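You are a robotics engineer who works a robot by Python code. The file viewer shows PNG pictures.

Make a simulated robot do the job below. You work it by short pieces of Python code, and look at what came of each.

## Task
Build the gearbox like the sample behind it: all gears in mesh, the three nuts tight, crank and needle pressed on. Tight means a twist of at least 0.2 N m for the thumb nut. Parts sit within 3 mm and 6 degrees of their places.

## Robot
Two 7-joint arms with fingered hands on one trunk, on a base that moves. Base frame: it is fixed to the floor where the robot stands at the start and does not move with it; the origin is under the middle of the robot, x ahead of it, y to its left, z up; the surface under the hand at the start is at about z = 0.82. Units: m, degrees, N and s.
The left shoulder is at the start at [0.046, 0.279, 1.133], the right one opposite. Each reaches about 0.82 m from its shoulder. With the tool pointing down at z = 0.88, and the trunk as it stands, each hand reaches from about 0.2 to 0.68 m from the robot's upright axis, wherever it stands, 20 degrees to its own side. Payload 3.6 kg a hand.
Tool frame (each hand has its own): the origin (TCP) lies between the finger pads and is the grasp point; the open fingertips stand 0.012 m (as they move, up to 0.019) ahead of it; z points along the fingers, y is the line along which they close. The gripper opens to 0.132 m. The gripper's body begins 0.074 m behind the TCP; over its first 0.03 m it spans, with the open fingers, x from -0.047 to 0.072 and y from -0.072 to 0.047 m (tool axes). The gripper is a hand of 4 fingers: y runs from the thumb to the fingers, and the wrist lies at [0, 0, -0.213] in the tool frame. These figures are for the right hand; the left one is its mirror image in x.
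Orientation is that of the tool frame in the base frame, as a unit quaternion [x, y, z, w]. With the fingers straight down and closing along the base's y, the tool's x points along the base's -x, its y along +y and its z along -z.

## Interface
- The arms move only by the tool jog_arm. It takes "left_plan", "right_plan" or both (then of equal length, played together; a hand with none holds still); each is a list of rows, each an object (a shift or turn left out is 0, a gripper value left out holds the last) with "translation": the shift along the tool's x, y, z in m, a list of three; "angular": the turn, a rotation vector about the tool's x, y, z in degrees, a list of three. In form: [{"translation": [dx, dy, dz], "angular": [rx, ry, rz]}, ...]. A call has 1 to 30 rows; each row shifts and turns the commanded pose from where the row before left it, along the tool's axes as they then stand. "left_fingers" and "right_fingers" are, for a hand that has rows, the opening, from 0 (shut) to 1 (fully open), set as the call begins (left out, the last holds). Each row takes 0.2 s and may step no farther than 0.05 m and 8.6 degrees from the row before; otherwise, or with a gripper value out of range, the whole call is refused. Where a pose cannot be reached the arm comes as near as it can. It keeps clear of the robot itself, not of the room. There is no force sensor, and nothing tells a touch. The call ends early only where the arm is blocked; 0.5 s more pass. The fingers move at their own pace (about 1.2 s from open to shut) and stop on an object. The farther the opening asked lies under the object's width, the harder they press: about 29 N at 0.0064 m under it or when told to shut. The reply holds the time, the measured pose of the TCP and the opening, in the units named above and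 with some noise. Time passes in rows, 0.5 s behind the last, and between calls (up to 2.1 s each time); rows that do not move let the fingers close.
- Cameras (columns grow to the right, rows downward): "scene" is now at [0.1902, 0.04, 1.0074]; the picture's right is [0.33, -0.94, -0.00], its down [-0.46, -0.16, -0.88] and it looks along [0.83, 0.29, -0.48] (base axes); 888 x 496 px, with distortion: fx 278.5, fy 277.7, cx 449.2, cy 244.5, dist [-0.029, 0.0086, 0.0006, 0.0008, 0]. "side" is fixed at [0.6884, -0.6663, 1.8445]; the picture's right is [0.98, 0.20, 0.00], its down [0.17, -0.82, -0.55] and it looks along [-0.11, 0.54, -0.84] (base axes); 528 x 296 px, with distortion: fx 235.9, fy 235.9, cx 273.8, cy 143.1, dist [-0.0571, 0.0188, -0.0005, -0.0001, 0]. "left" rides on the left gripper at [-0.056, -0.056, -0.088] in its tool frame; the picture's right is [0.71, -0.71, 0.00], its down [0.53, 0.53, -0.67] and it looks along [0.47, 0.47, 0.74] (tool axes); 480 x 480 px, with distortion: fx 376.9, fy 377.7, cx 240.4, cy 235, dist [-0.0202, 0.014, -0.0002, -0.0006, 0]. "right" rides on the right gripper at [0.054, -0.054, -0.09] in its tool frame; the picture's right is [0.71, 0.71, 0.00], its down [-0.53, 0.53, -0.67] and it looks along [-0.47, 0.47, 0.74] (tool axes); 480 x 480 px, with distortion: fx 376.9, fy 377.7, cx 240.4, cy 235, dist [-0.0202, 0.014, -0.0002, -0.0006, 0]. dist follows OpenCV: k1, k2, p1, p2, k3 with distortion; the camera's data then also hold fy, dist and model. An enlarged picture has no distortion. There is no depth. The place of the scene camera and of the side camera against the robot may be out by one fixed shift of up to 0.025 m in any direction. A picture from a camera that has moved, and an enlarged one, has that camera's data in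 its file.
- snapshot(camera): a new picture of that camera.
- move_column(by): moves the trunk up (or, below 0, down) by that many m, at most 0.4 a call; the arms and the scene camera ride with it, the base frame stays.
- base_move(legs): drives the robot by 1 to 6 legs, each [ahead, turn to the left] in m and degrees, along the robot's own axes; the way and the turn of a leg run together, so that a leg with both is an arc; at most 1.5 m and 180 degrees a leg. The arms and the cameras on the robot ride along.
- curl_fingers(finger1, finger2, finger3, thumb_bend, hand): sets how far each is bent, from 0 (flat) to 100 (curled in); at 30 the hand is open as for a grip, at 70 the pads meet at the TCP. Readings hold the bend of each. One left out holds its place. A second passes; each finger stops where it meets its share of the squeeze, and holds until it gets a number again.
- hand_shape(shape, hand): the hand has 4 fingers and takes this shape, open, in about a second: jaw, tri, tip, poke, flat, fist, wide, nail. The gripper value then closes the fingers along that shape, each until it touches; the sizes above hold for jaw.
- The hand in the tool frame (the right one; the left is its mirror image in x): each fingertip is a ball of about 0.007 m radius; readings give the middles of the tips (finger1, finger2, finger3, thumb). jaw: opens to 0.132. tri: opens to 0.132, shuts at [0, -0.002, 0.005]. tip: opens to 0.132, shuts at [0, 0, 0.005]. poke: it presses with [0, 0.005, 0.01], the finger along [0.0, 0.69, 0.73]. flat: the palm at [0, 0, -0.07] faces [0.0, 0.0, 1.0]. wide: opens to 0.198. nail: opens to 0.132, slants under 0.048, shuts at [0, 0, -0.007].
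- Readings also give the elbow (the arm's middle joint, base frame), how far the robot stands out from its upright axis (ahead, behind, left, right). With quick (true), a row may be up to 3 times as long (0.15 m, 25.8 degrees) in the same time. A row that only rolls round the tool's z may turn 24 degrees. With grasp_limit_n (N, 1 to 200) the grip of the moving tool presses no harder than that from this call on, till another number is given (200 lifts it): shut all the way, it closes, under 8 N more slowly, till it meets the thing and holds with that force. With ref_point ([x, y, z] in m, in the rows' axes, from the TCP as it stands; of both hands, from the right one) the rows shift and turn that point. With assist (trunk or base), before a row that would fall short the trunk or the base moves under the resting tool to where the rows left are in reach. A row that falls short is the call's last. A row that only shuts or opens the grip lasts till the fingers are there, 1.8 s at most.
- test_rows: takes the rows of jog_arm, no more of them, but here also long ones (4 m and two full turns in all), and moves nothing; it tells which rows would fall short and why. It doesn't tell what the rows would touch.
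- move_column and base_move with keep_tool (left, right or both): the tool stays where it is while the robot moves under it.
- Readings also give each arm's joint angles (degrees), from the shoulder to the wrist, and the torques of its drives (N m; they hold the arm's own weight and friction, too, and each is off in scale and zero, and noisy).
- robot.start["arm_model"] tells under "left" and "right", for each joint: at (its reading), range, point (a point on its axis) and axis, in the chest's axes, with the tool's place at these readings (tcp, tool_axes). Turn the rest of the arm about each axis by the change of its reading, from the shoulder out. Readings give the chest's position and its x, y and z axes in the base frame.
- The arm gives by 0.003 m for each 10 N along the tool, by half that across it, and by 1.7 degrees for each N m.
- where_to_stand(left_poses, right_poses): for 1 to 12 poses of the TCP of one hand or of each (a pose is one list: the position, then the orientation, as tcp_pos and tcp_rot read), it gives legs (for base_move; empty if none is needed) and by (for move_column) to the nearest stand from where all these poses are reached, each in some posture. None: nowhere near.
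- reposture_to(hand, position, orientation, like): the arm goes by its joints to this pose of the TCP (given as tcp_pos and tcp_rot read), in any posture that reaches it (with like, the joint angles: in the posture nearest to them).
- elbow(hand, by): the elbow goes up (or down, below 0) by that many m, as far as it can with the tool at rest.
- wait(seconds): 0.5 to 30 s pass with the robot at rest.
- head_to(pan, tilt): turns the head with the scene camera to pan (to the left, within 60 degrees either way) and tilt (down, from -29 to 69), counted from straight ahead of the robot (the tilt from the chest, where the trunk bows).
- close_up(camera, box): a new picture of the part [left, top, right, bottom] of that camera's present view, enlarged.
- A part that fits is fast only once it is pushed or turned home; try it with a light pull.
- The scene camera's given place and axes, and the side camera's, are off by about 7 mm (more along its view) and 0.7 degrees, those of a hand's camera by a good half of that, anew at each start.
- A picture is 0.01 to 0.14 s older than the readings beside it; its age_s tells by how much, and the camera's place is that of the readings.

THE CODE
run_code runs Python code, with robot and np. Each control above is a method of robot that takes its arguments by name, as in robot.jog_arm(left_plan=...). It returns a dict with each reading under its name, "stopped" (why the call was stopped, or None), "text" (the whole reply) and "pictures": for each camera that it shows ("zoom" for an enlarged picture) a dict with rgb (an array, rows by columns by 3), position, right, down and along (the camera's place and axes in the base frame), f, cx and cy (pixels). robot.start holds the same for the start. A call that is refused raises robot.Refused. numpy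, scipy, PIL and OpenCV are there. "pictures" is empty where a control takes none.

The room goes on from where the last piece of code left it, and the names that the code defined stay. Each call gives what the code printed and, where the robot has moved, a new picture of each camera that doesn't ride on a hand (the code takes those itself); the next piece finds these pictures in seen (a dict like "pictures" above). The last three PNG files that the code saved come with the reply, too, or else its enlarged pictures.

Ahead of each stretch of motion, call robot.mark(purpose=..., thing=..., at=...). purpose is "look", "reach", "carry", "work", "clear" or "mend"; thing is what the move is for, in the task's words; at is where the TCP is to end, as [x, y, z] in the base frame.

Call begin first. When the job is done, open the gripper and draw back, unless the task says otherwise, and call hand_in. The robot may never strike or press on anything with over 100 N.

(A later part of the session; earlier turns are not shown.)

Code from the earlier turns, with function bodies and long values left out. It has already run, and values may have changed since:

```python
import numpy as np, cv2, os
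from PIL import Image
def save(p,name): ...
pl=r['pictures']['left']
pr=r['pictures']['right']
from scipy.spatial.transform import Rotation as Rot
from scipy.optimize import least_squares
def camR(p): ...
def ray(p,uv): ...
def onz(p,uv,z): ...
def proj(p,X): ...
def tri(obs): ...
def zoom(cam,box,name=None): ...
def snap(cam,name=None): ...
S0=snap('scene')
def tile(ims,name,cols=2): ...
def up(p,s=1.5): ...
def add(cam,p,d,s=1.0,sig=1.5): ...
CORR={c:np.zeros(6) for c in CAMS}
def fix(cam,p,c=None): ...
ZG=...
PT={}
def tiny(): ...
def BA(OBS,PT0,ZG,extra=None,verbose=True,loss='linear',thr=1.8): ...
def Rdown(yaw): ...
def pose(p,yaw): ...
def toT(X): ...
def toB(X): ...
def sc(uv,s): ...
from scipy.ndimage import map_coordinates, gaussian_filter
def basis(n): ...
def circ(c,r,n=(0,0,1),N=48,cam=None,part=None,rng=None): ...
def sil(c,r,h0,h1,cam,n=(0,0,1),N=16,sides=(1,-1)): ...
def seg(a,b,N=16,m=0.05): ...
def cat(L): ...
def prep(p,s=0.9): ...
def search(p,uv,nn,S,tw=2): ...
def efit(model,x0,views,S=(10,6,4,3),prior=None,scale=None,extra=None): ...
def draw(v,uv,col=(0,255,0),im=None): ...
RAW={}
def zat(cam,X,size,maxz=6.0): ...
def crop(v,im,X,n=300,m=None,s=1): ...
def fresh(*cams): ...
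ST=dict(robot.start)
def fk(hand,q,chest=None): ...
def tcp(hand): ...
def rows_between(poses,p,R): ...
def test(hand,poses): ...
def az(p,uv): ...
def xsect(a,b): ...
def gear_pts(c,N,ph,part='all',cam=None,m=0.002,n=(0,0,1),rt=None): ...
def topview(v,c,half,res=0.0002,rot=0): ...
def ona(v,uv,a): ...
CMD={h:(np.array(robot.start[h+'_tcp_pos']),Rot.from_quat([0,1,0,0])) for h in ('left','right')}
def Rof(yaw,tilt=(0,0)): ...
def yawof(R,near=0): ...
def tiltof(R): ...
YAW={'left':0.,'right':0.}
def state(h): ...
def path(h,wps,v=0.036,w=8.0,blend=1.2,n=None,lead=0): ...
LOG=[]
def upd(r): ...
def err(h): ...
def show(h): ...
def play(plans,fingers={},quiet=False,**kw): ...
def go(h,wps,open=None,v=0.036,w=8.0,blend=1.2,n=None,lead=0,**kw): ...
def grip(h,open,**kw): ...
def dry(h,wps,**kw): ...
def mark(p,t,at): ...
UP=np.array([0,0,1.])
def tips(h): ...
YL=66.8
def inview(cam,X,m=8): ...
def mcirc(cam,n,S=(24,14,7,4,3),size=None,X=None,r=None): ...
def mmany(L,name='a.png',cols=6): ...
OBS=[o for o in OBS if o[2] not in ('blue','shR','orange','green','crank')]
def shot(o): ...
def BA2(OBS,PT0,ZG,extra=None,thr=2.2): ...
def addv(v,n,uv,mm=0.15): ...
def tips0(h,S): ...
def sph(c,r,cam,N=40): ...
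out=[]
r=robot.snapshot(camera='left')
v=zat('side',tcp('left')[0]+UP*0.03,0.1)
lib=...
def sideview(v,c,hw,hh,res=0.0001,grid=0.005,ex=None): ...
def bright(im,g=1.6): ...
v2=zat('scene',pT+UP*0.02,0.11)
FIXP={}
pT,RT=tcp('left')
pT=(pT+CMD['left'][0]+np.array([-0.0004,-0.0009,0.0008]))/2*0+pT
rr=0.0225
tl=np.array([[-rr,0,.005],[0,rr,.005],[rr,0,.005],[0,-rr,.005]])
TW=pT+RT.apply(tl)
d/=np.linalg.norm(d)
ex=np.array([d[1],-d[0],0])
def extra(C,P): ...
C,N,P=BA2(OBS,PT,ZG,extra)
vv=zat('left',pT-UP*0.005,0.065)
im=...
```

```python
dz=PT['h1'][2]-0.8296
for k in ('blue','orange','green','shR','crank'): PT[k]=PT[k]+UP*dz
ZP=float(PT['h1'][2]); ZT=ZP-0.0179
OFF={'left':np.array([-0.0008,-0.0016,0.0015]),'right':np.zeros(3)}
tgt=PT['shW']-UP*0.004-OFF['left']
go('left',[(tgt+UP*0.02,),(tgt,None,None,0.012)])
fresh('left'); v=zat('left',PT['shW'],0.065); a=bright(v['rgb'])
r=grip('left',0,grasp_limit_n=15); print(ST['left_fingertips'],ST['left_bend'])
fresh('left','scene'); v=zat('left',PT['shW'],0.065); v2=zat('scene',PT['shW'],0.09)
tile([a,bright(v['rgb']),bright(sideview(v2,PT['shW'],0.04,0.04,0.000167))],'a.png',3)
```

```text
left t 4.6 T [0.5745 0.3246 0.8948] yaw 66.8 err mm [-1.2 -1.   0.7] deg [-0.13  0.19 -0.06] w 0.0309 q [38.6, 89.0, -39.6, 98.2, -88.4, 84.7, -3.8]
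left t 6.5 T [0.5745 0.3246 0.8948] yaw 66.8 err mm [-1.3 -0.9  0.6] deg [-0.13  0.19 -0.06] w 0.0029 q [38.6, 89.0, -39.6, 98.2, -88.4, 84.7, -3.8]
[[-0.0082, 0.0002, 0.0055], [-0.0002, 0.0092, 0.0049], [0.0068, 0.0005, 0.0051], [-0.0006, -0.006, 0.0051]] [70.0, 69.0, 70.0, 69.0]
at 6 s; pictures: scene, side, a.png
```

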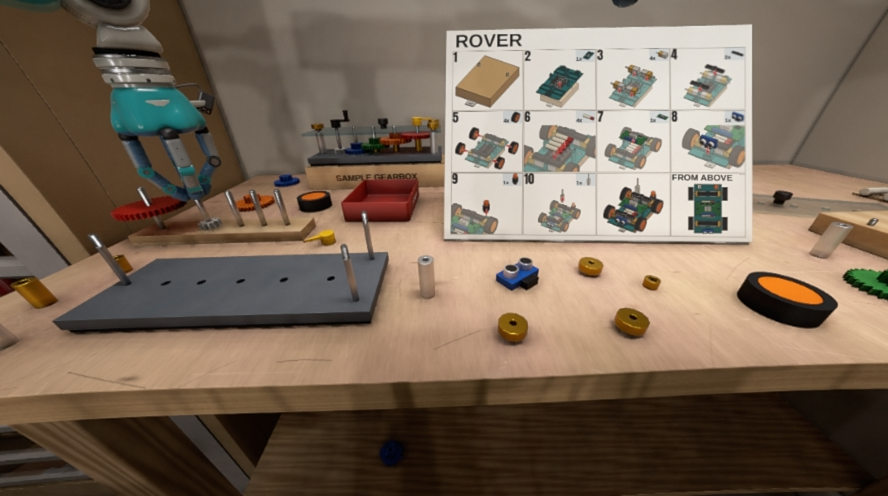

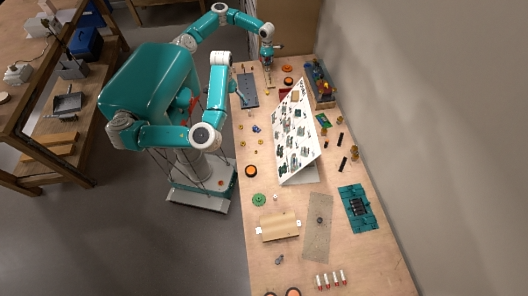

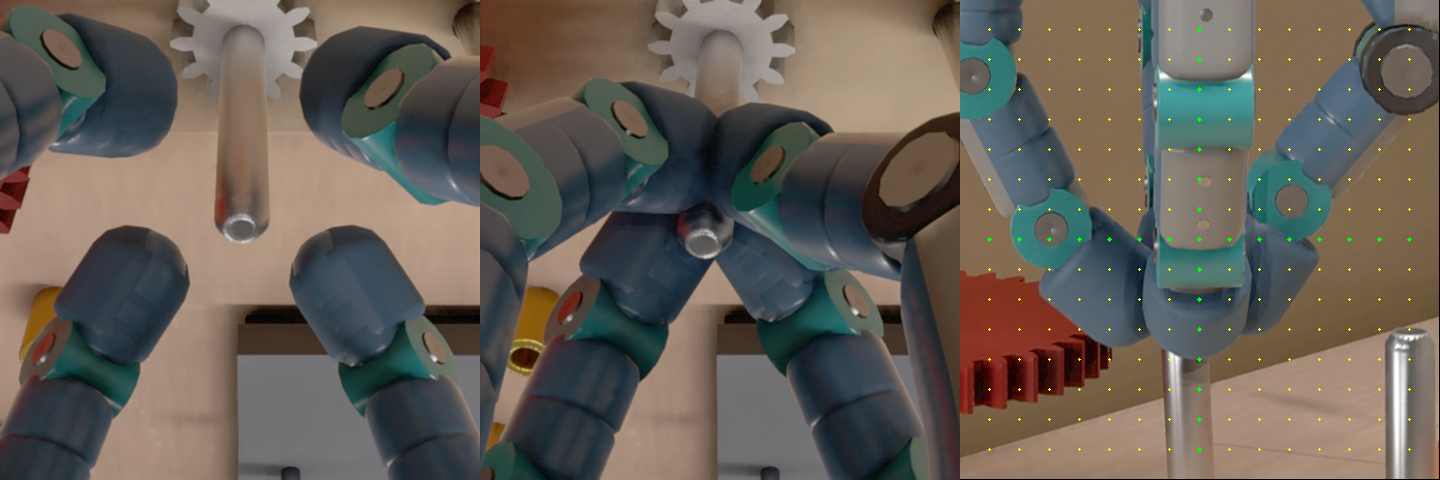

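```python
mark('carry','shaft with the white pinion',PT['h1']+UP*0.058)
b=fix('left',RAW['left']); p0=CMD['left'][0].copy()
vr0=zat('scene',toB([0.56,0.33,0.835]),0.06)
go('left',[(p0+b['right']*0.0012+UP*0.008,None,None,0.004)]); print(ST['left_fingertips'],ST['left_bend'])
fresh('left','scene'); v=zat('left',tcp('left')[0]+UP*0.004,0.065); vr1=zat('scene',toB([0.56,0.33,0.835]),0.06)
tile([vr0['rgb'][100:400],vr1['rgb'][100:400]],'a.png',1); Image.fromarray(bright(v['rgb'])).save('b.png')
```

```text
left t 7.6 T [0.5745 0.3234 0.9028] yaw 66.8 err mm [ 1.3 -0.6  1.6] deg [-0.03  0.25 -0.06] w 0.0029 q [39.8, 88.8, -39.4, 97.7, -88.1, 86.0, -3.9]
[[-0.0082, 0.0002, 0.0055], [-0.0002, 0.0092, 0.0049], [0.0068, 0.0005, 0.0051], [-0.0006, -0.006, 0.0051]] [70.0, 69.0, 70.0, 69.0]
at 8 s; pictures: scene, side, a.png, b.png
```

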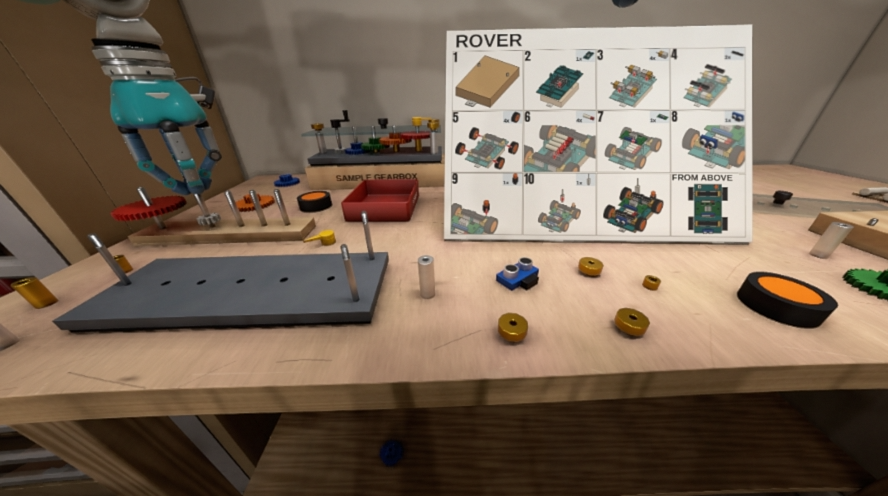

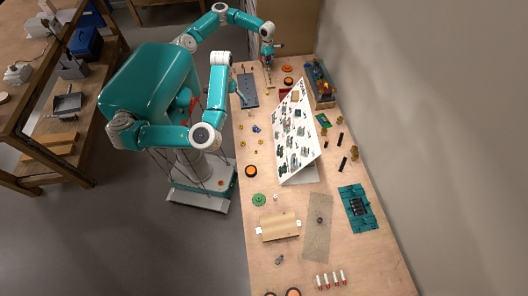

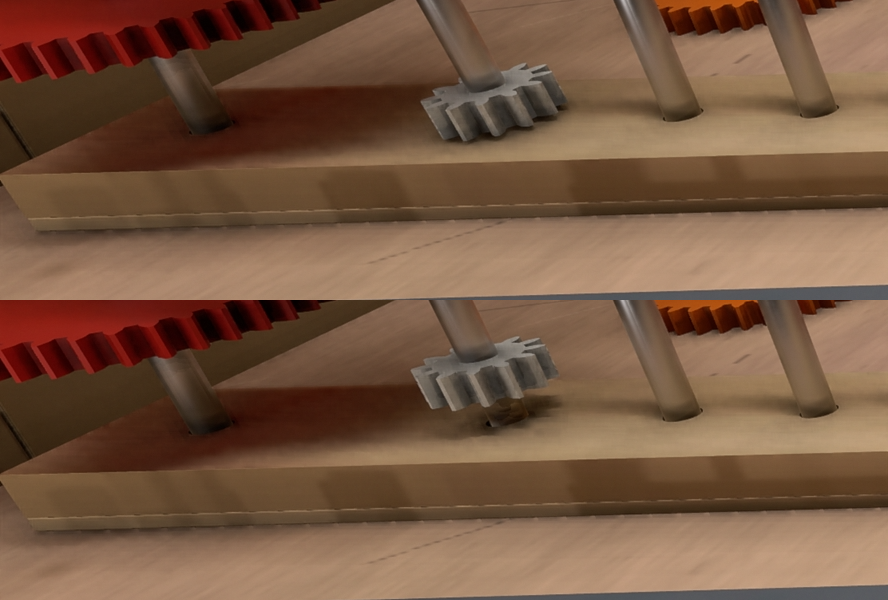

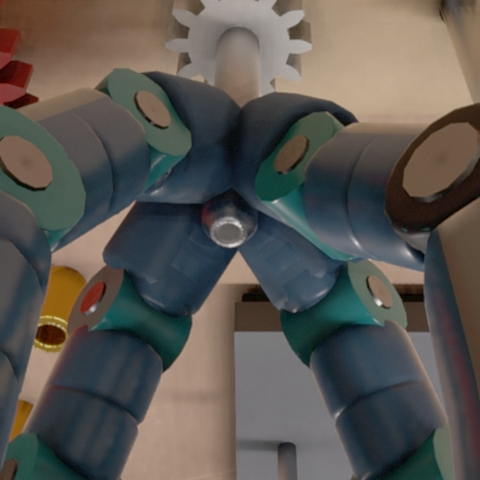

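```python
p0=CMD['left'][0].copy(); OFF['left']=np.array([-0.0004,-0.001,0.0013])
h=PT['h1']-OFF['left']
go('left',[([*p0[:2],0.935],None,None,0.012),([*h[:2],0.932],None,None,0.03),([*h[:2],0.920],None,None,0.01)])
fresh('left','scene'); pT=tcp('left')[0]
vh=zat('left',pT-UP*0.055,0.07); vs=zat('scene',pT-UP*0.04,0.1)
tile([bright(vh['rgb']),bright(RAW['left']['rgb'])],'a.png'); Image.fromarray(bright(sideview(vs,PT['h1']+UP*0.04,0.05,0.05,0.000167))).save('b.png')
```

```text
left t 10.5 T [0.4292 0.2713 0.92  ] yaw 66.8 err mm [2.8 0.4 0.5] deg [-0.13  0.19 -0.06] w 0.0028 q [32.1, 105.2, -35.5, 133.6, -82.5, 75.2, 20.4]
at 10 s; pictures: scene, side, a.png, b.png
```

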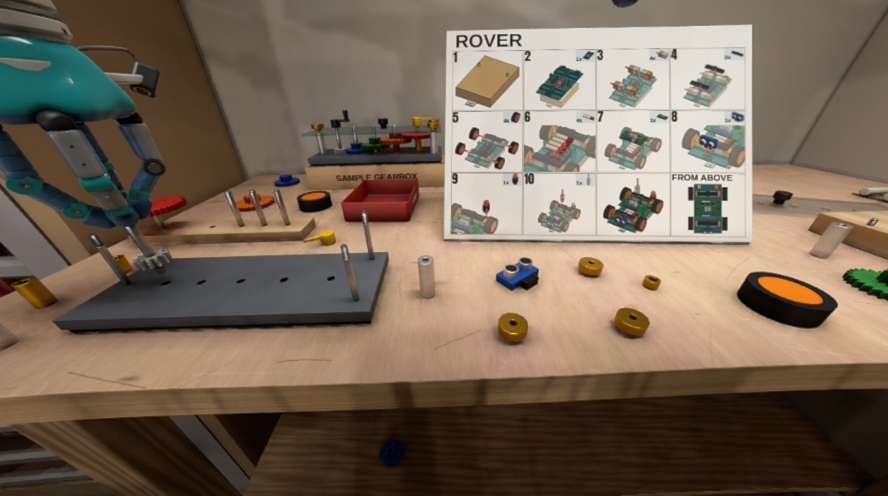

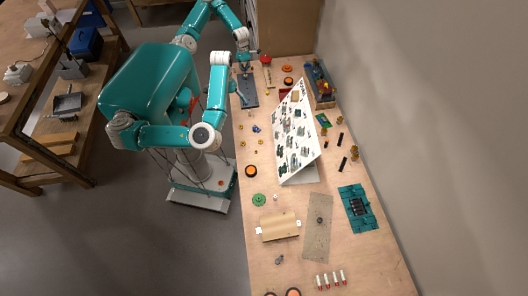

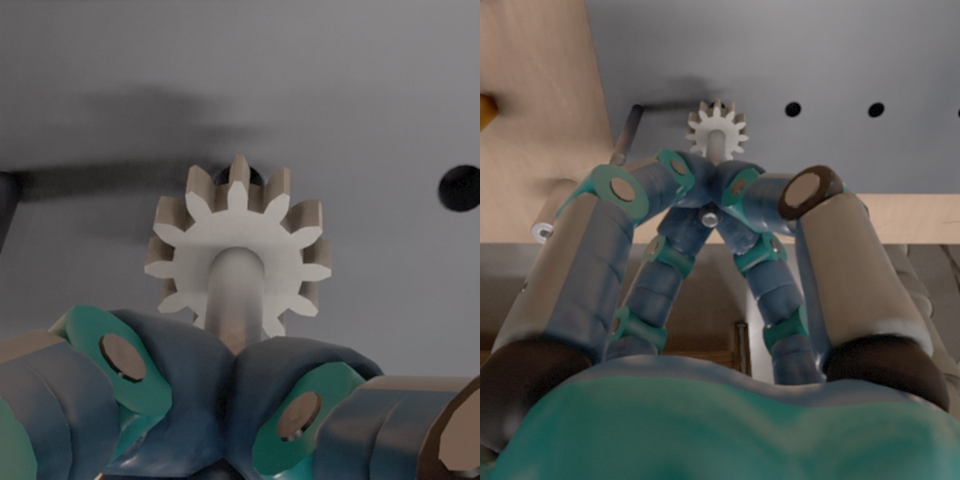

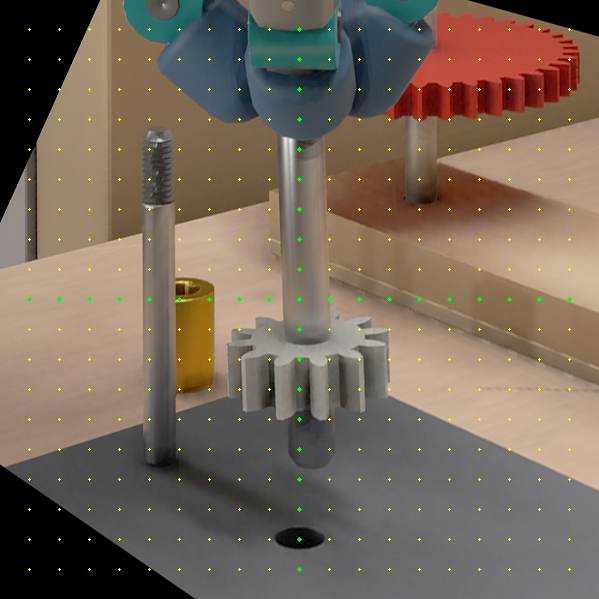

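```python
lib='''
POSE={}
def withpose(p,ps,x=None):
    q={k:p[k] for k in p if k not in ('_f',)}; pos,R=ps
    if x is not None: pos=pos+x[:3]; R=R@Rot.from_rotvec(x[3:6]).as_matrix().T
    q['position']=pos; q['right'],q['down'],q['along']=R; return q
def fresh(*cams,reset=False):
    for c in cams:
        RAW[c]=snap(c)
        if c in('left','right') or reset or c not in POSE:
            q=fix(c,RAW[c]); POSE[c]=(q['position'],camR(q))
def full(cam):
    q=withpose(RAW[cam],POSE[cam]); q['cam']=cam; return q
def zat(cam,X,size,maxz=6.0):
    b=full(cam); uv=proj(b,X); D=(np.array(X)-b['position'])@b['along']
    H,W=b['rgb'].shape[:2]; h=max(size*b['f']/D,H/maxz); h=min(h,H); w=h*W/H
    x0=np.clip(uv[0]-w/2,0,W-w); y0=np.clip(uv[1]-h/2,0,H-h)
    z=zoom(cam,[x0,y0,x0+w,y0+h]); q=withpose(z,POSE[cam]); q['raw']={k:z[k] for k in z if k!='rgb'}; q['cam']=cam
    return q
def fingers(h,pad=0.0):
    p,R=tcp(h); L=[]
    for t in np.array(ST[h+'_fingertips']):
        r=np.hypot(*t[:2]); e=np.array([t[0],t[1],0])/r; z=np.array([0,0,1.])
        J=[e*(r+0.001)+z*0.005,e*(r+0.0155-0.15*(r-0.008))+z*-0.005,e*(0.047+0.5*(r-0.021))+z*-0.033,e*0.036+z*-0.078]
        J=p+R.apply(J); L+=[(J[i],J[i+1],0.0105+pad) for i in range(3)]
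    L.append((p+R.apply([0,0,-0.105]),p+R.apply([0,0,-0.2]),0.045))
    return L
def hidden(P,c,occ):
    bad=np.zeros(len(P),bool); d=P-c; Ln=np.linalg.norm(d,axis=1); d=d/Ln[:,None]
    for a,b,r in occ:
        for s in np.linspace(0,1,max(2,int(np.linalg.norm(np.array(b)-a)/(0.5*r))+2)):
            q=a+s*(np.array(b)-a)-c; t=np.clip(d@q,0,Ln); bad|=np.linalg.norm(q-d*t[:,None],axis=1)<r
    return bad
def efit(model,x0,views,S=(10,6,4,3),prior=None,scale=None,extra=None,occ=None):
    x=np.array(x0,float); x00=x.copy()
    def ev(x,i):
        o=model(x,i,views[i]); return o[0],o[1],(o[2] if len(o)>2 else views[i])
    for s in S:
        dat=[]
        for i,v in enumerate(views):
            P,T,c=ev(x,i); uv=np.atleast_2d(proj(c,P)); t=np.atleast_2d(proj(c,P+1e-4*T))-uv; t/=np.linalg.norm(t,axis=1)[:,None]+1e-12
            nn=np.c_[t[:,1],-t[:,0]]; off,w=search(v,uv,nn,s)
            if occ: w=w*~hidden(P,np.array(c['position']),occ)
            dat.append((uv+off[:,None]*nn,nn,w))
        def res(x):
            r=[]
            for i,(q,nn,w) in enumerate(dat):
                P,T,c=ev(x,i); r.append(w*((np.atleast_2d(proj(c,P))-q)*nn).sum(1))
            if prior is not None: r.append(0.5*(x-x00)/np.array(prior))
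            if extra is not None: r.append(np.array(extra(x)))
            return np.concatenate(r)
        x=least_squares(res,x,x_scale=scale if scale is not None else 1e-3,loss='cauchy',f_scale=max(0.7,s/4),max_nfev=25).x
    r=res(x); k=0; q=[]; ims=[]
    for i,(_,_,w) in enumerate(dat):
        rr=r[k:k+len(w)]; k+=len(w); g=w>0.2; e=np.abs(rr)/np.maximum(w,1e-6)
        q.append((int((g&(e<1.2)).sum()),len(w),round(float(np.median(e[g])),2) if g.any() else None))
        P,T,c=ev(x,i); uv=np.atleast_2d(proj(c,P))
        ims.append(draw(views[i],uv[g&(e>=1.2)],(255,0,0),im=draw(views[i],uv[g&(e<1.2)],im=bright(views[i]['rgb'],1.4))))
    return x,q,ims
def feat(n,c):
    if n[0]=='h': return circ(PT[n],0.00412,N=32)
    if n.startswith('st'): return sil(PT[n],0.00305,-0.016,-0.057,c,N=14)
    if n=='eF': return seg(PT['cFL'],PT['cFR'],60,0.01)
    if n=='eN': return seg(PT['cNL'],PT['cNR'],60,0.01)
    if n=='eL': return seg(PT['cNL'],PT['cFL'],30,0.02)
    if n=='eR': return seg(PT['cNR'],PT['cFR'],30,0.02)
    return EXF[n](c)
EXF={}
def locate(cam,groups,occ=None,sp=0.001,sr=0.002,S=(16,9,5,3),pad=0.012,apply=True):
    """groups: list of (list of landmark names[, centre, size]); refines POSE[cam]"""
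    views=[]
    for g in groups:
        P=cat([feat(n,full(cam)) for n in g[0]])[0]
        views.append(zat(cam,g[1] if len(g)>1 else (P.max(0)+P.min(0))/2,g[2] if len(g)>2 else np.linalg.norm(P.max(0)-P.min(0))+2*pad))
    ps=POSE[cam]
    def model(x,i,v):
        c=withpose(v,ps,x); return cat([feat(n,c) for n in groups[i][0]])+(c,)
    x,q,ims=efit(model,np.zeros(6),views,S=S,prior=[sp/3]*3+[sr/3]*3,occ=occ)
    c=withpose(views[0],ps,x)
    if apply: POSE[cam]=(c['position'],camR(c))
    print('locate',cam,(toT(x[:3])*1000).round(2),np.degrees(toT(x[3:])).round(3),q)
    return ims
def fitrod(cams,c,r,h0,h1,occ=None,size=None,S=(24,12,6,3),tilt0=(0,0),pt=0.03,more=None):
    """axis through c (fixed height), silhouettes from h0 to h1 along it"""
    c=np.array(c,float); views=[zat(k,c+UP*(h0+h1)/2,size or abs(h1-h0)+0.03) for k in cams]
    def model(x,i,v):
        cc=c+[x[0],x[1],0]; n=[x[2],x[3],1]; L=[sil(cc,r,h0,h1,v,n,N=24)]
        if more: L+=more(cc,np.array(n)/np.linalg.norm(n),v,x)
        return cat(L)
    x0=[0,0,*tilt0]+([0.] if more else []); pr=[0.004,0.004,pt,pt]+([0.003] if more else [])
    x,q,ims=efit(model,x0,views,S=S,prior=pr,occ=occ,scale=[1e-3,1e-3,.02,.02]+([1e-3] if more else []))
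    return c+[x[0],x[1],0],x[2:],q,ims
def small(ims,name='a.png',h=320,cols=None):
    o=[cv2.resize(i,(int(i.shape[1]*h/i.shape[0]),h),interpolation=cv2.INTER_AREA) for i in ims]
    Image.fromarray(np.hstack(o)).save(name)
def mid(im,w=440): return im[:,(im.shape[1]-w)//2:(im.shape[1]+w)//2] if im.shape[1]>w+50 else im
'''
exec(lib); open('lib8.py','w').write(lib)
q=fix('scene',S0); POSE['scene']=(q['position'],camR(q))
fresh('left','scene','side'); F=fingers('left')
i1=locate('scene',[(['h1','h2'],),(['h4','h5'],),(['st2','st3'],)],sp=0.0003,sr=0.001,S=(6,3))
i2=locate('left',[(['h2','h3'],),(['st1','eL'],PT['st1']-UP*0.045,0.08),(['eN'],toB([0.376,0.17,ZP]),0.06)],occ=F)
small(i2,'a.png')
c,t,q,ims=fitrod(['scene','left'],PT['h1']+[0.002,0.001,0.035],0.004,0.002,0.032,occ=F)
print(toT(c-PT['h1'])*1000,np.degrees(toT([*t,0])),q); small([mid(i) for i in ims],'b.png',400)
```

```text
locate scene [-0.26 -0.44  0.06] [0.003 0.007 0.032] [(64, 64, 0.28), (61, 64, 0.34), (55, 56, 0.29)]
locate left [ 1.27 -0.38  1.73] [-0.077  0.002  0.035] [(62, 64, 0.4), (25, 58, 0.25), (0, 60, None)]
[ 1.6293 -0.0265 35.    ] [-1.7785  0.9524  0.    ] [(43, 48, 0.21), (7, 48, 0.51)]
at 10 s; pictures: a.png, b.png
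```

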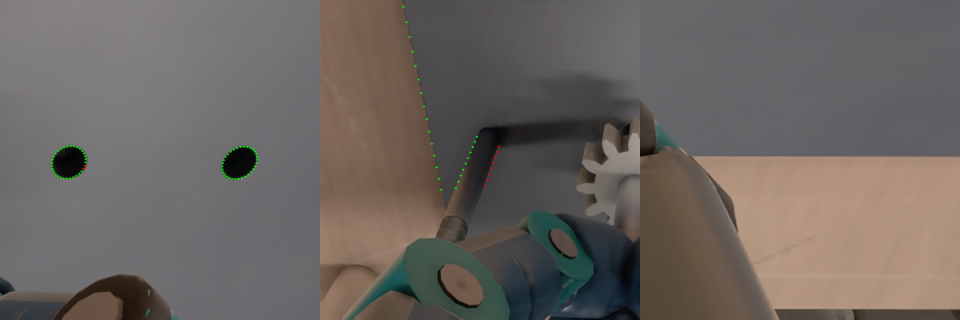

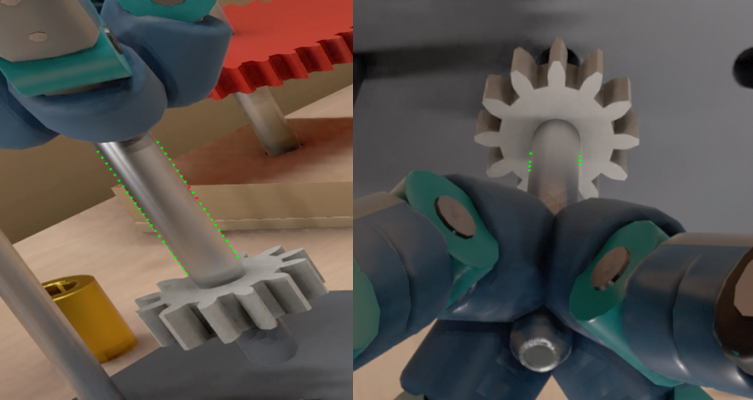

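```python
src=open('lib8.py').read()
src=src.replace("if occ: w=w*~hidden(P,np.array(c['position']),occ)","oc=v.get('occ',occ)\n            if oc: w=w*~hidden(P,np.array(c['position']),oc)")
src=src.replace("L+=[(J[i],J[i+1],0.0105+pad) for i in range(3)]","L+=[(J[i],J[i+1],(0.0088,0.0095,0.0105)[i]+pad) for i in range(3)]").replace("POSE={}\n","").replace("EXF={}\n","")
src+='''
def fitshaft(h,top,L,spans,tilt0=(0,0),occ=None,S=(24,12,6,3),topz=0.001):
    """held shaft: top point guess, length L; spans: ranges below the top that show. returns top, axis"""
    top=np.array(top,float); F=fingers(h)+(occ or []); a=min(s[0] for s in spans); b=max(s[1] for s in spans)
    views=[zat('scene',top-UP*(a+b)/2,b-a+0.022),zat(h,top-UP*(a+b)/2,0.04),zat(h,top,0.025)]; views[2]['occ']=[]
    def model(x,i,v):
        n=np.array([x[3],x[4],1]); n/=np.linalg.norm(n); c=top+x[:3]
        if i==2: return cat([circ(c,0.00193,n,N=20),circ(c-n*0.0005,0.00265,n,N=20)])
        return cat([sil(c,0.004,-s[0],-s[1],v,n,N=max(6,int((s[1]-s[0])/0.0012))) for s in spans])
    x,q,ims=efit(model,[0,0,0,*tilt0],views,S=S,prior=[0.003,0.003,topz,0.03,0.03],occ=F,scale=[1e-3]*3+[.02]*2)
    n=np.array([x[3],x[4],1]); n/=np.linalg.norm(n); print('fit',q)
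    return top+x[:3],n,[mid(i) for i in ims]
def realign(h,pt,n,target,dyaw=0):
    """hand pose (pos,yaw,tilt) that takes held point pt to target and held axis n upright"""
    a=np.cross(n,UP); Rc=Rot.from_euler('z',dyaw,degrees=True)*Rot.from_rotvec(a*np.arcsin(np.linalg.norm(a))/max(np.linalg.norm(a),1e-9))
    p,R=CMD[h]; pa=tcp(h)[0]; R2=Rc*R
    return p+(np.array(target)+Rc.apply(pa-pt)-pa),yawof(R2,YAW[h]+dyaw),tiltof(R2)
'''
open('lib8.py','w').write(src); exec(src)
pT=tcp('left')[0]
top,n,ims=fitshaft('left',pT+UP*0.003+toB([0,0.0012,0]),0.076,[(0.018,0.051),(0.065,0.071)],tilt0=t[:2])
small(ims,'a.png',360); print(toT(top-pT)*1000,np.degrees(toT(n)),toT(top-n*0.074-PT['h1'])*1000)
```

```text
fit [(50, 66, 0.26), (22, 66, 0.59), (18, 40, 0.67)]
[-3.047   1.0486 -1.3378] [-1.3244  1.558  57.2593] [ 2.192  -0.874   6.8321]
at 10 s; pictures: a.png
```

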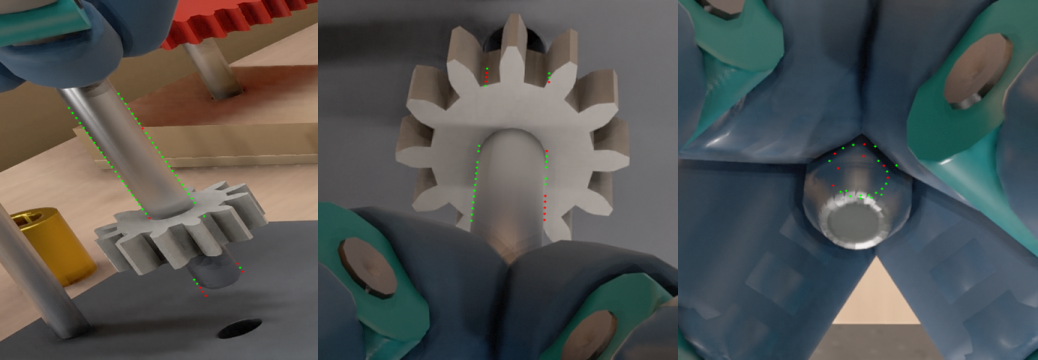

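```python
src='''
def findring(v,X,r=0.0023,R=0.006):
    u=proj(v,X); best=None; g=gaussian_filter(v['rgb'].min(2).astype(float),1.5)
    P=proj(v,circ(X,r,N=24)[0])-u; Q=proj(v,circ(X,r*1.55,N=24)[0])-u; k=R*v['f']/((X-v['position'])@v['along'])
    gx,gy=np.meshgrid(np.arange(-k,k,1.5),np.arange(-k,k,1.5)); G=np.c_[gx.ravel(),gy.ravel()]+u
    f=lambda O: map_coordinates(g,[G[:,None,1]+O[None,:,1],G[:,None,0]+O[None,:,0]],order=1,mode='nearest')
    s=np.sqrt(f(P)).mean(1)+0.5*np.sqrt(f(P*0.5)).mean(1)-1.5*np.sqrt(f(Q)).mean(1)
    return G[np.argmax(s)]
def fitshaft(h,top,spans,tilt0=(0,0),occ=None,S=(30,16,8,4,3),topz=0.001,hspans=None):
    top=np.array(top,float); F=fingers(h)+(occ or []); a=min(s[0] for s in spans); b=max(s[1] for s in spans)
    views=[zat('scene',top-UP*(a+b)/2,b-a+0.022),zat(h,top-UP*(a+b)/2,0.04)]; vt=zat(h,top,0.025)
    u=findring(vt,top); top=onz(vt,u,top[2])
    x,q,it=efit(lambda x,i,v:cat([circ(top+[x[0],x[1],0],0.00193,N=24),circ(top+[x[0],x[1],-0.0005],0.00265,N=24)]),[0,0],[vt],S=(5,3))
    top=top+[x[0],x[1],0]; u=proj(vt,top)
    def model(x,i,v):
        n=np.array([x[3],x[4],1]); n/=np.linalg.norm(n); c=top+x[:3]
        return cat([sil(c,0.004,-s[0],-s[1],v,n,N=max(6,int((s[1]-s[0])/0.0012))) for s in (spans if i==0 or not hspans else hspans)])
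    x,q2,ims=efit(model,[0,0,0,*tilt0],views,S=S,prior=[0.003,0.003,topz,0.03,0.03],occ=F,scale=[1e-3]*3+[.02]*2,extra=lambda x:1.0*(proj(vt,top+x[:3])-u))
    n=np.array([x[3],x[4],1]); n/=np.linalg.norm(n); print('fit',q2,q)
    return top+x[:3],n,[mid(i) for i in ims+it]
'''
open('lib9.py','w').write(src); exec(src)
top,n,ims=fitshaft('left',pT+UP*0.003,[(0.018,0.050)],tilt0=t[:2])
small(ims,'a.png',360); print(toT(top-pT)*1000,np.degrees(toT(n)),toT(top-n*0.074-PT['h1'])*1000)
```

```text
fit [(47, 52, 0.2), (12, 52, 0.44)] [(29, 48, 0.83)]
[-2.85    1.5445  4.4776] [-0.914   1.969  57.2546] [ 1.859  -0.909  12.6535]
at 10 s; pictures: a.png
```

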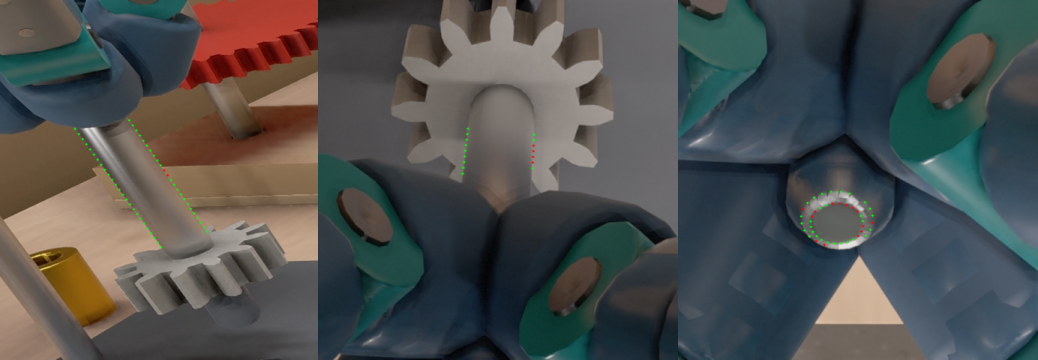

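```python
LW=0.074
wp=realign('left',top-n*LW,n,PT['h1']+UP*0.003)
go('left',[(*wp,0.005)])
def lookL(groups,top0,spans,L,tgt,tilt0=(0,0),h='left',name='a.png',**kw):
    fresh(h,'scene'); i2=locate(h,groups,occ=fingers(h))
    top,n,ims=fitshaft(h,top0,spans,tilt0=tilt0,**kw)
    print('top-tcp',toT(top-tcp(h)[0])*1000,'lean',np.degrees(toT(n))[:2],'tip-target',toT(top-n*L-tgt)*1000)
    vs=zat('scene',tgt+UP*0.012,0.04)
    small(ims+[bright(sideview(vs,tgt+UP*0.01,0.018,0.018,0.0001))],name,300)
    return top,n
top,n=lookL([(['h2','h3'],),(['eL'],toB([0.44,0.326,ZP]),0.06)],PT['h1']+UP*(0.003+LW),[(0.018,0.050)],LW,PT['h1'])
```

```text
left t 11.6 T [0.4285 0.2698 0.9103] yaw 66.8 err mm [ 2.1 -0.5  1.2] deg [-0.4   0.1  -0.05] w 0.0027 q [32.7, 101.4, -36.2, 133.1, -85.0, 79.1, 22.4]
locate left [2.24 1.65 1.09] [-0.526  0.214  0.022] [(64, 64, 0.16), (18, 30, 0.12)]
fit [(48, 52, 0.28), (14, 52, 0.88)] [(26, 48, 0.8)]
top-tcp [-1.5115  2.5085  4.1944] lean [0.6984 0.3791] tip-target [-0.6501  0.1224  3.3243]
at 12 s; pictures: scene, side, a.png
```

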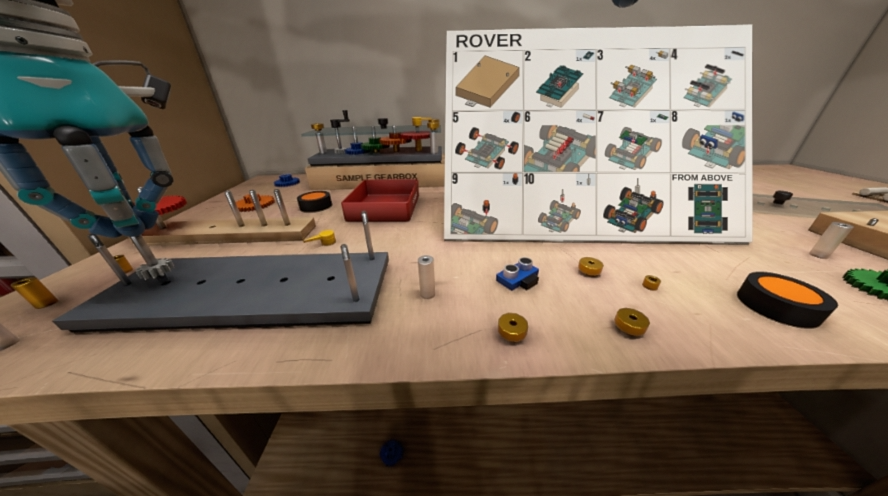

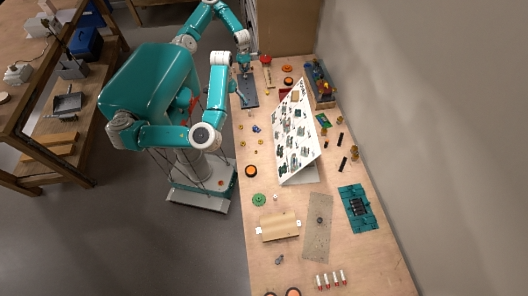

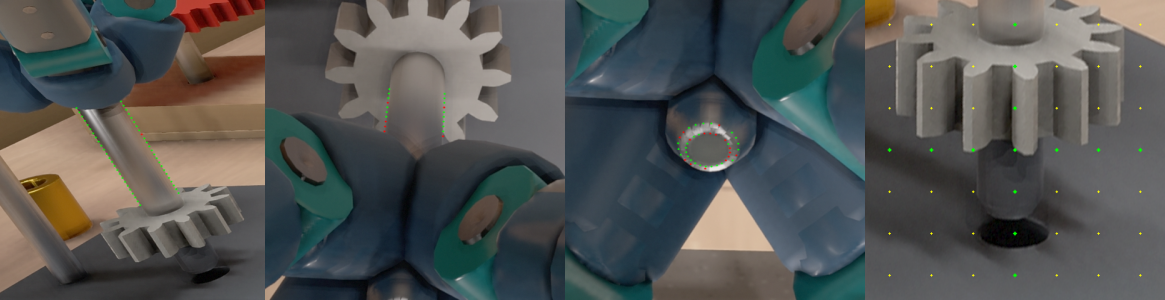

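```python
for nme in ('h2','h3'): OBS.append(mcirc('left',nme,S=(8,4,3))['ob'])
p0=CMD['left'][0].copy(); d=toB([0.0004,-0.0001,0])
go('left',[(p0+d-UP*0.003,None,None,0.003),(p0+d-UP*0.0155,None,None,0.003)]); print(ST['left_fingertips'],ST['left_joint torques'])
fresh('left','scene'); vs=zat('scene',PT['h1']+UP*0.03,0.08); v=zat('left',tcp('left')[0]-UP*0.02,0.08)
small([bright(sideview(vs,PT['h1']+UP*0.03,0.03,0.04,0.000167)),bright(v['rgb'])],'a.png',480)
```

```text
left t 13.7 T [0.4289 0.2697 0.8948] yaw 66.8 err mm [ 0.3 -1.1  2.2] deg [-0.24  0.07 -0.05] w 0.0027 q [31.4, 100.0, -37.3, 133.1, -87.7, 78.1, 23.0]
[[-0.0082, 0.0002, 0.0055], [-0.0002, 0.0092, 0.0049], [0.0068, 0.0005, 0.0051], [-0.0006, -0.006, 0.0051]] [5.6, 9.28, 3.8, 0.16, -0.07, 0.04, 0.05]
at 14 s; pictures: scene, side, a.png
```

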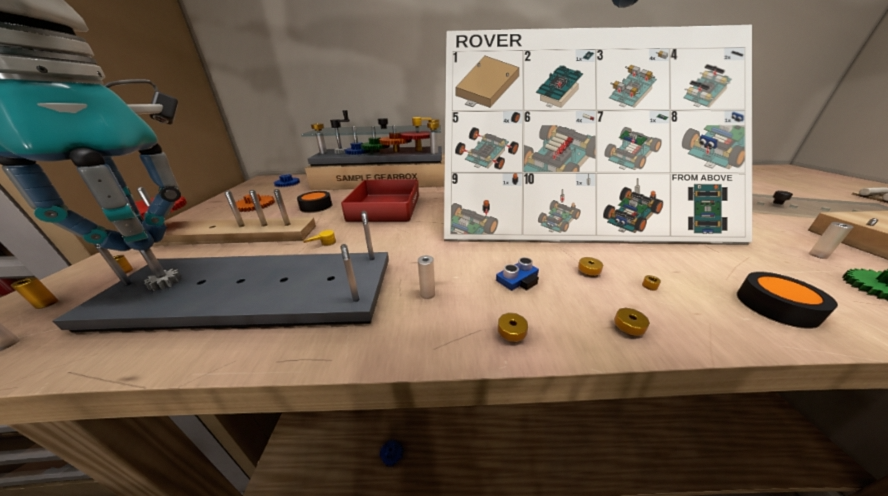

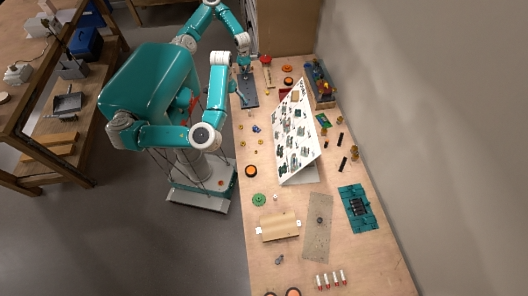

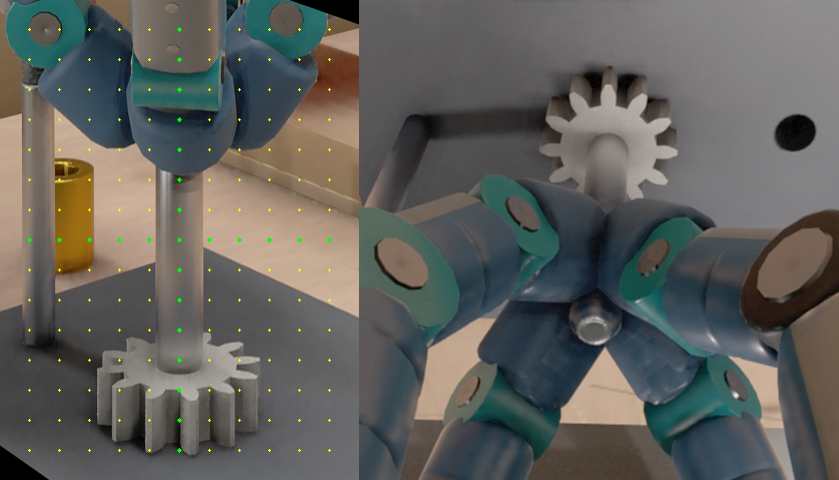

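```python
for nme in ('h2','h3'): OBS.append(mcirc('left',nme,S=(14,8,4,3))['ob'])
def clear(h,thing,z,open=0.028,lead=2,v=0.02):
    p0=CMD[h][0].copy(); mark('clear',thing,[*p0[:2],z]); go(h,[([*p0[:2],z],None,None,v)],open=open,lead=lead,quiet=True)
clear('left','shaft with the white pinion',0.926)
fresh('left','scene'); MW=[mcirc('left',k,S=(14,8,4,3)) for k in ('h2','h3')]; OBS+= [m['ob'] for m in MW]
vW=zat('left',PT['h1']+UP*0.02,0.07)
OFF['left']=np.array([0.0005,-0.0007,0.0013])
mark('reach','plain shaft',PT['shA']-UP*0.004)
go('left',[([*(PT['shA']-OFF['left'])[:2],0.932],YL,(0,0),0.03),(PT['shA']-OFF['left']+UP*0.02,None,None,0.012)])
fresh('left','scene'); v=zat('left',PT['shA'],0.06)
vt=zat('left',PT['shA'],0.025); u=findring(vt,PT['shA']); print(toT(onz(vt,u,PT['shA'][2])-tcp('left')[0])*1000, toT(onz(vt,u,PT['shA'][2])-PT['shA'])*1000)
small([bright(vW['rgb']),bright(v['rgb']),draw(vt,[u])],'a.png',360)
```

```text
left t 18.2 T [0.5734 0.2798 0.9101] yaw 66.8 err mm [ 1.3  0.2 -0.4] deg [ 0.19  0.13 -0.06] w 0.0277 q [44.3, 83.7, -40.0, 99.7, -90.8, 90.1, 2.6]
[ -1.8069  -1.5303 -18.3087] [-0.7083 -0.9617  0.    ]
at 18 s; pictures: scene, side, a.png
```

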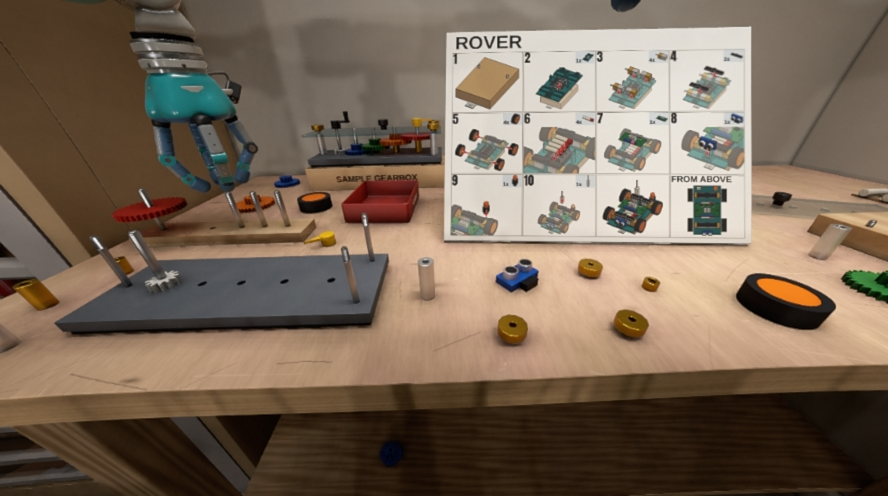

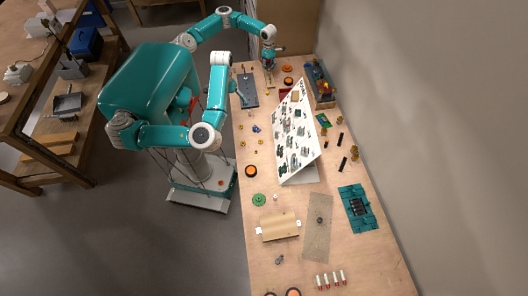

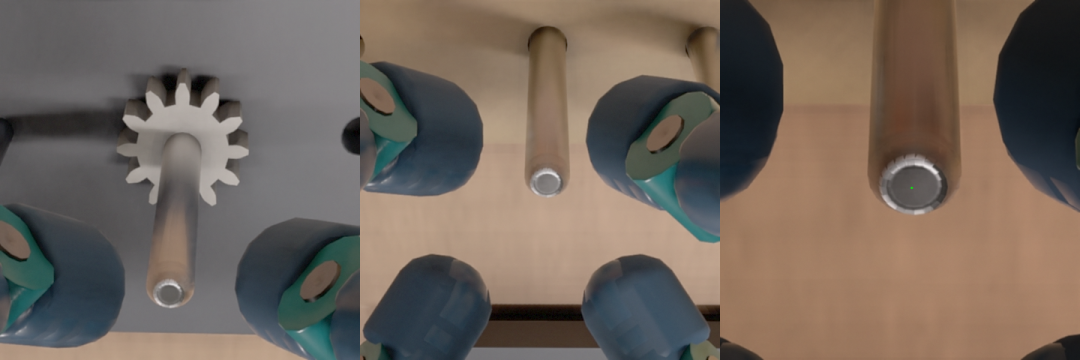

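```python
print([ (l['t'],l['chest position'],l['chest axes'][0],l['head pan, tilt']) for l in LOG])
print(RAW['scene']['position'],S0['position'],RAW['scene']['along'],S0['along'])
old=POSE['scene']
fresh('scene',reset=True)
SG=[(['h2','h3'],),(['h4','h5'],),(['st2','st3'],)]
i1=locate('scene',SG,sp=0.001,sr=0.002,S=(12,6,3)); print(toT(POSE['scene'][0]-old[0])*1000)
C,N,P=BA2(OBS,PT,ZG,extra)
for k in N: print(k[0],(N[k][:3]*1000).round(2),np.degrees(N[k][3:]).round(3))
print({n:toT(P[n]) for n in ['h1','h2','h3','h4','h5','shA']}); tiny()
```

```text
[(3.3, [0.0087, -0.0006, 1.1226], [0.9992, 0.0, -0.0389], [19.5, 28.9]), (4.6, [0.0087, -0.0005, 1.1226], [0.9992, 0.0, -0.0389], [19.5, 28.9]), (6.5, [0.0087, -0.0005, 1.1226], [0.9992, 0.0, -0.0389], [19.5, 28.9]), (7.6, [0.0087, -0.0005, 1.1226], [0.9992, 0.0, -0.0389], [19.5, 28.9]), (10.5, [0.0086, -0.0005, 1.1226], [0.9992, 0.0, -0.0388], [19.5, 28.9]), (11.6, [0.0087, -0.0005, 1.1226], [0.9992, 0.0, -0.0389], [19.5, 28.9]), (13.7, [0.0086, -0.0006, 1.1226], [0.9992, 0.0, -0.0388], [19.5, 28.9]), (16.1, [0.0087, -0.0005, 1.1226], [0.9992, 0.0, -0.0389], [19.5, 28.9]), (18.2, [0.0078, 0.0011, 1.1242], [0.9993, 0.0, -0.038], [19.5, 28.9])]
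[0.1902 0.04   1.0094] [0.1902 0.04   1.0074] [ 0.8254  0.2916 -0.4834] [ 0.8254  0.2916 -0.4834]
locate scene [-0.27 -0.6   0.27] [0.026 0.013 0.026] [(64, 64, 0.24), (58, 64, 0.35), (55, 56, 0.28)]
[-0.0114 -0.1668  2.2091]
cost 42.5 110
scene [-9.05  0.11 -7.49] [-0.309 -0.584  0.52 ] sd [1.35 1.31 1.21]
side [-1.82 -8.75 12.01] [-0.154  0.25  -0.179] sd [4.58 4.23 5.4 ]
left [ 1.16  7.29 -5.47] [-0.144  0.    -0.006] sd [0.56 0.62 1.05]
right [ 1.71  1.79 -0.08] [-0.084 -0.331 -0.034] sd [1.47 1.49 1.43]
left [ 0.32 -0.28 -0.32] [ 0.027  0.046 -0.013]
left [0.5  0.77 0.06] [-0.049  0.036  0.014]
left [ 0.46 -0.46 -0.34] [0.033 0.034 0.002]
left [-1.1   0.05 -0.21] [-0.    -0.044 -0.027]
left [-0.13  0.2   0.6 ] [-0.021 -0.071  0.023]
right [ 0.07  0.07 -0.  ] [-0.006 -0.024 -0.002]
scene [-0.04 -0.04 -0.05] [ 0.007 -0.01   0.004]
scene [0.01 0.04 0.03] [-0.014 -0.003  0.008]
{'h1': array([0.4283, 0.2702, 0.838 ]), 'h2': array([0.4282, 0.2321, 0.8381]), 'h3': array([0.4282, 0.1906, 0.838 ]), 'h4': array([0.428 , 0.1443, 0.838 ]), 'h5': array([0.428 , 0.0944, 0.838 ]), 'shA': array([0.5736, 0.2787, 0.8912])}
at 18 s; pictures: t.png
```

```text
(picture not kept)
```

```python
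def extra(C,P):
    r=[(P[k]-FIXP[k])/0.0004 for k in FIXP]; d=(P['h5']-P['h1'])
    for k,s in (('h2',38),('h3',80),('h4',126)): r.append((P[k]-P['h1']-d*s/176)/0.00005)
    r.append([(np.linalg.norm(d)-0.176)/0.0001]); return np.concatenate(r)
C,N,P=BA2(OBS,PT,ZG,extra); d=P['h1']-PT['h1']; CORR.update(C); PT.update(P)
for k in ('blue','orange','green','shR','crank'): PT[k]=PT[k]+d
ZP=float(PT['h1'][2]); ZT=ZP-0.0179
print({n:toT(P[n]) for n in ['h1','h2','h3','h4','h5','st1','st2','st3','cFL','cNL','cFR','cNR','shA']})
def fresh(*cams,reset=True):
    for c in cams:
        RAW[c]=snap(c); q=fix(c,RAW[c]); POSE[c]=(q['position'],camR(q))
def seetop(h,X):
    vt=zat(h,X,0.025); u=findring(vt,X); return onz(vt,u,X[2])
def graspshaft(name,F=10,bias=(-0.0004,0.001),depth=0.004):
    fresh('left'); X=seetop('left',PT[name]); pT,RT=tcp('left'); d=X-UP*depth-RT.apply([*bias,0])-pT; print('move',toT(d)*1000)
    p0=CMD['left'][0].copy()
    go('left',[(p0+d+UP*0.012,None,None,0.01),(p0+d,None,None,0.01)],quiet=True)
    fresh('left'); a=zat('left',X,0.05); Xa=seetop('left',X)
    grip('left',0,grasp_limit_n=F); print(ST['left_fingertips'])
    fresh('left'); b=zat('left',X,0.05); Xb=seetop('left',X)
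    print('before',tcp('left')[1].inv().apply(Xa-tcp('left')[0])*1000,'after',tcp('left')[1].inv().apply(Xb-tcp('left')[0])*1000)
    small([bright(a['rgb']),bright(b['rgb'])],'a.png',300)
graspshaft('shA')
```

```text
cost 46.3 110
scene [-8.12  0.35 -7.68] [-0.294 -0.629  0.507] sd [0.96 1.28 1.01]
side [-1.14 -7.44 10.38] [-0.133  0.239 -0.214] sd [4.53 3.89 4.77]
left [ 1.18  7.67 -6.23] [-0.089  0.01   0.007] sd [0.54 0.59 0.96]
right [ 0.85  1.49 -0.49] [-0.094 -0.305 -0.059] sd [1.26 1.43 1.13]
{'h1': array([0.4282, 0.2699, 0.8377]), 'h2': array([0.4281, 0.2319, 0.8377]), 'h3': array([0.4281, 0.19  , 0.8377]), 'h4': array([0.428 , 0.1439, 0.8377]), 'h5': array([0.428 , 0.0939, 0.8377]), 'st1': array([0.4282, 0.3096, 0.8976]), 'st2': array([0.3917, 0.0576, 0.8976]), 'st3': array([0.4637, 0.0572, 0.8976]), 'cFL': array([0.48  , 0.3253, 0.8377]), 'cNL': array([0.3766, 0.3257, 0.8376]), 'cFR': array([0.4794, 0.0416, 0.8377]), 'cNR': array([0.3754, 0.0417, 0.8377]), 'shA': array([0.5736, 0.2786, 0.891 ])}
move [ -2.0963  -2.5781 -22.665 ]
left t 21.1 T [0.5713 0.2772 0.8874] yaw 66.8 err mm [ 0.8 -1.   0.1] deg [ 0.19  0.13 -0.06] w 0.0032 q [42.5, 82.3, -41.1, 100.2, -92.8, 87.7, 3.5]
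[[-0.0079, 0.0003, 0.005], [-0.0003, 0.0085, 0.0061], [0.0081, 0.0, 0.0051], [-0.0004, -0.0069, 0.0045]]
before [-3.7212  6.1592 -3.5105] after [-0.4129  2.3767 -3.5304]
at 21 s; pictures: scene, side, a.png
```

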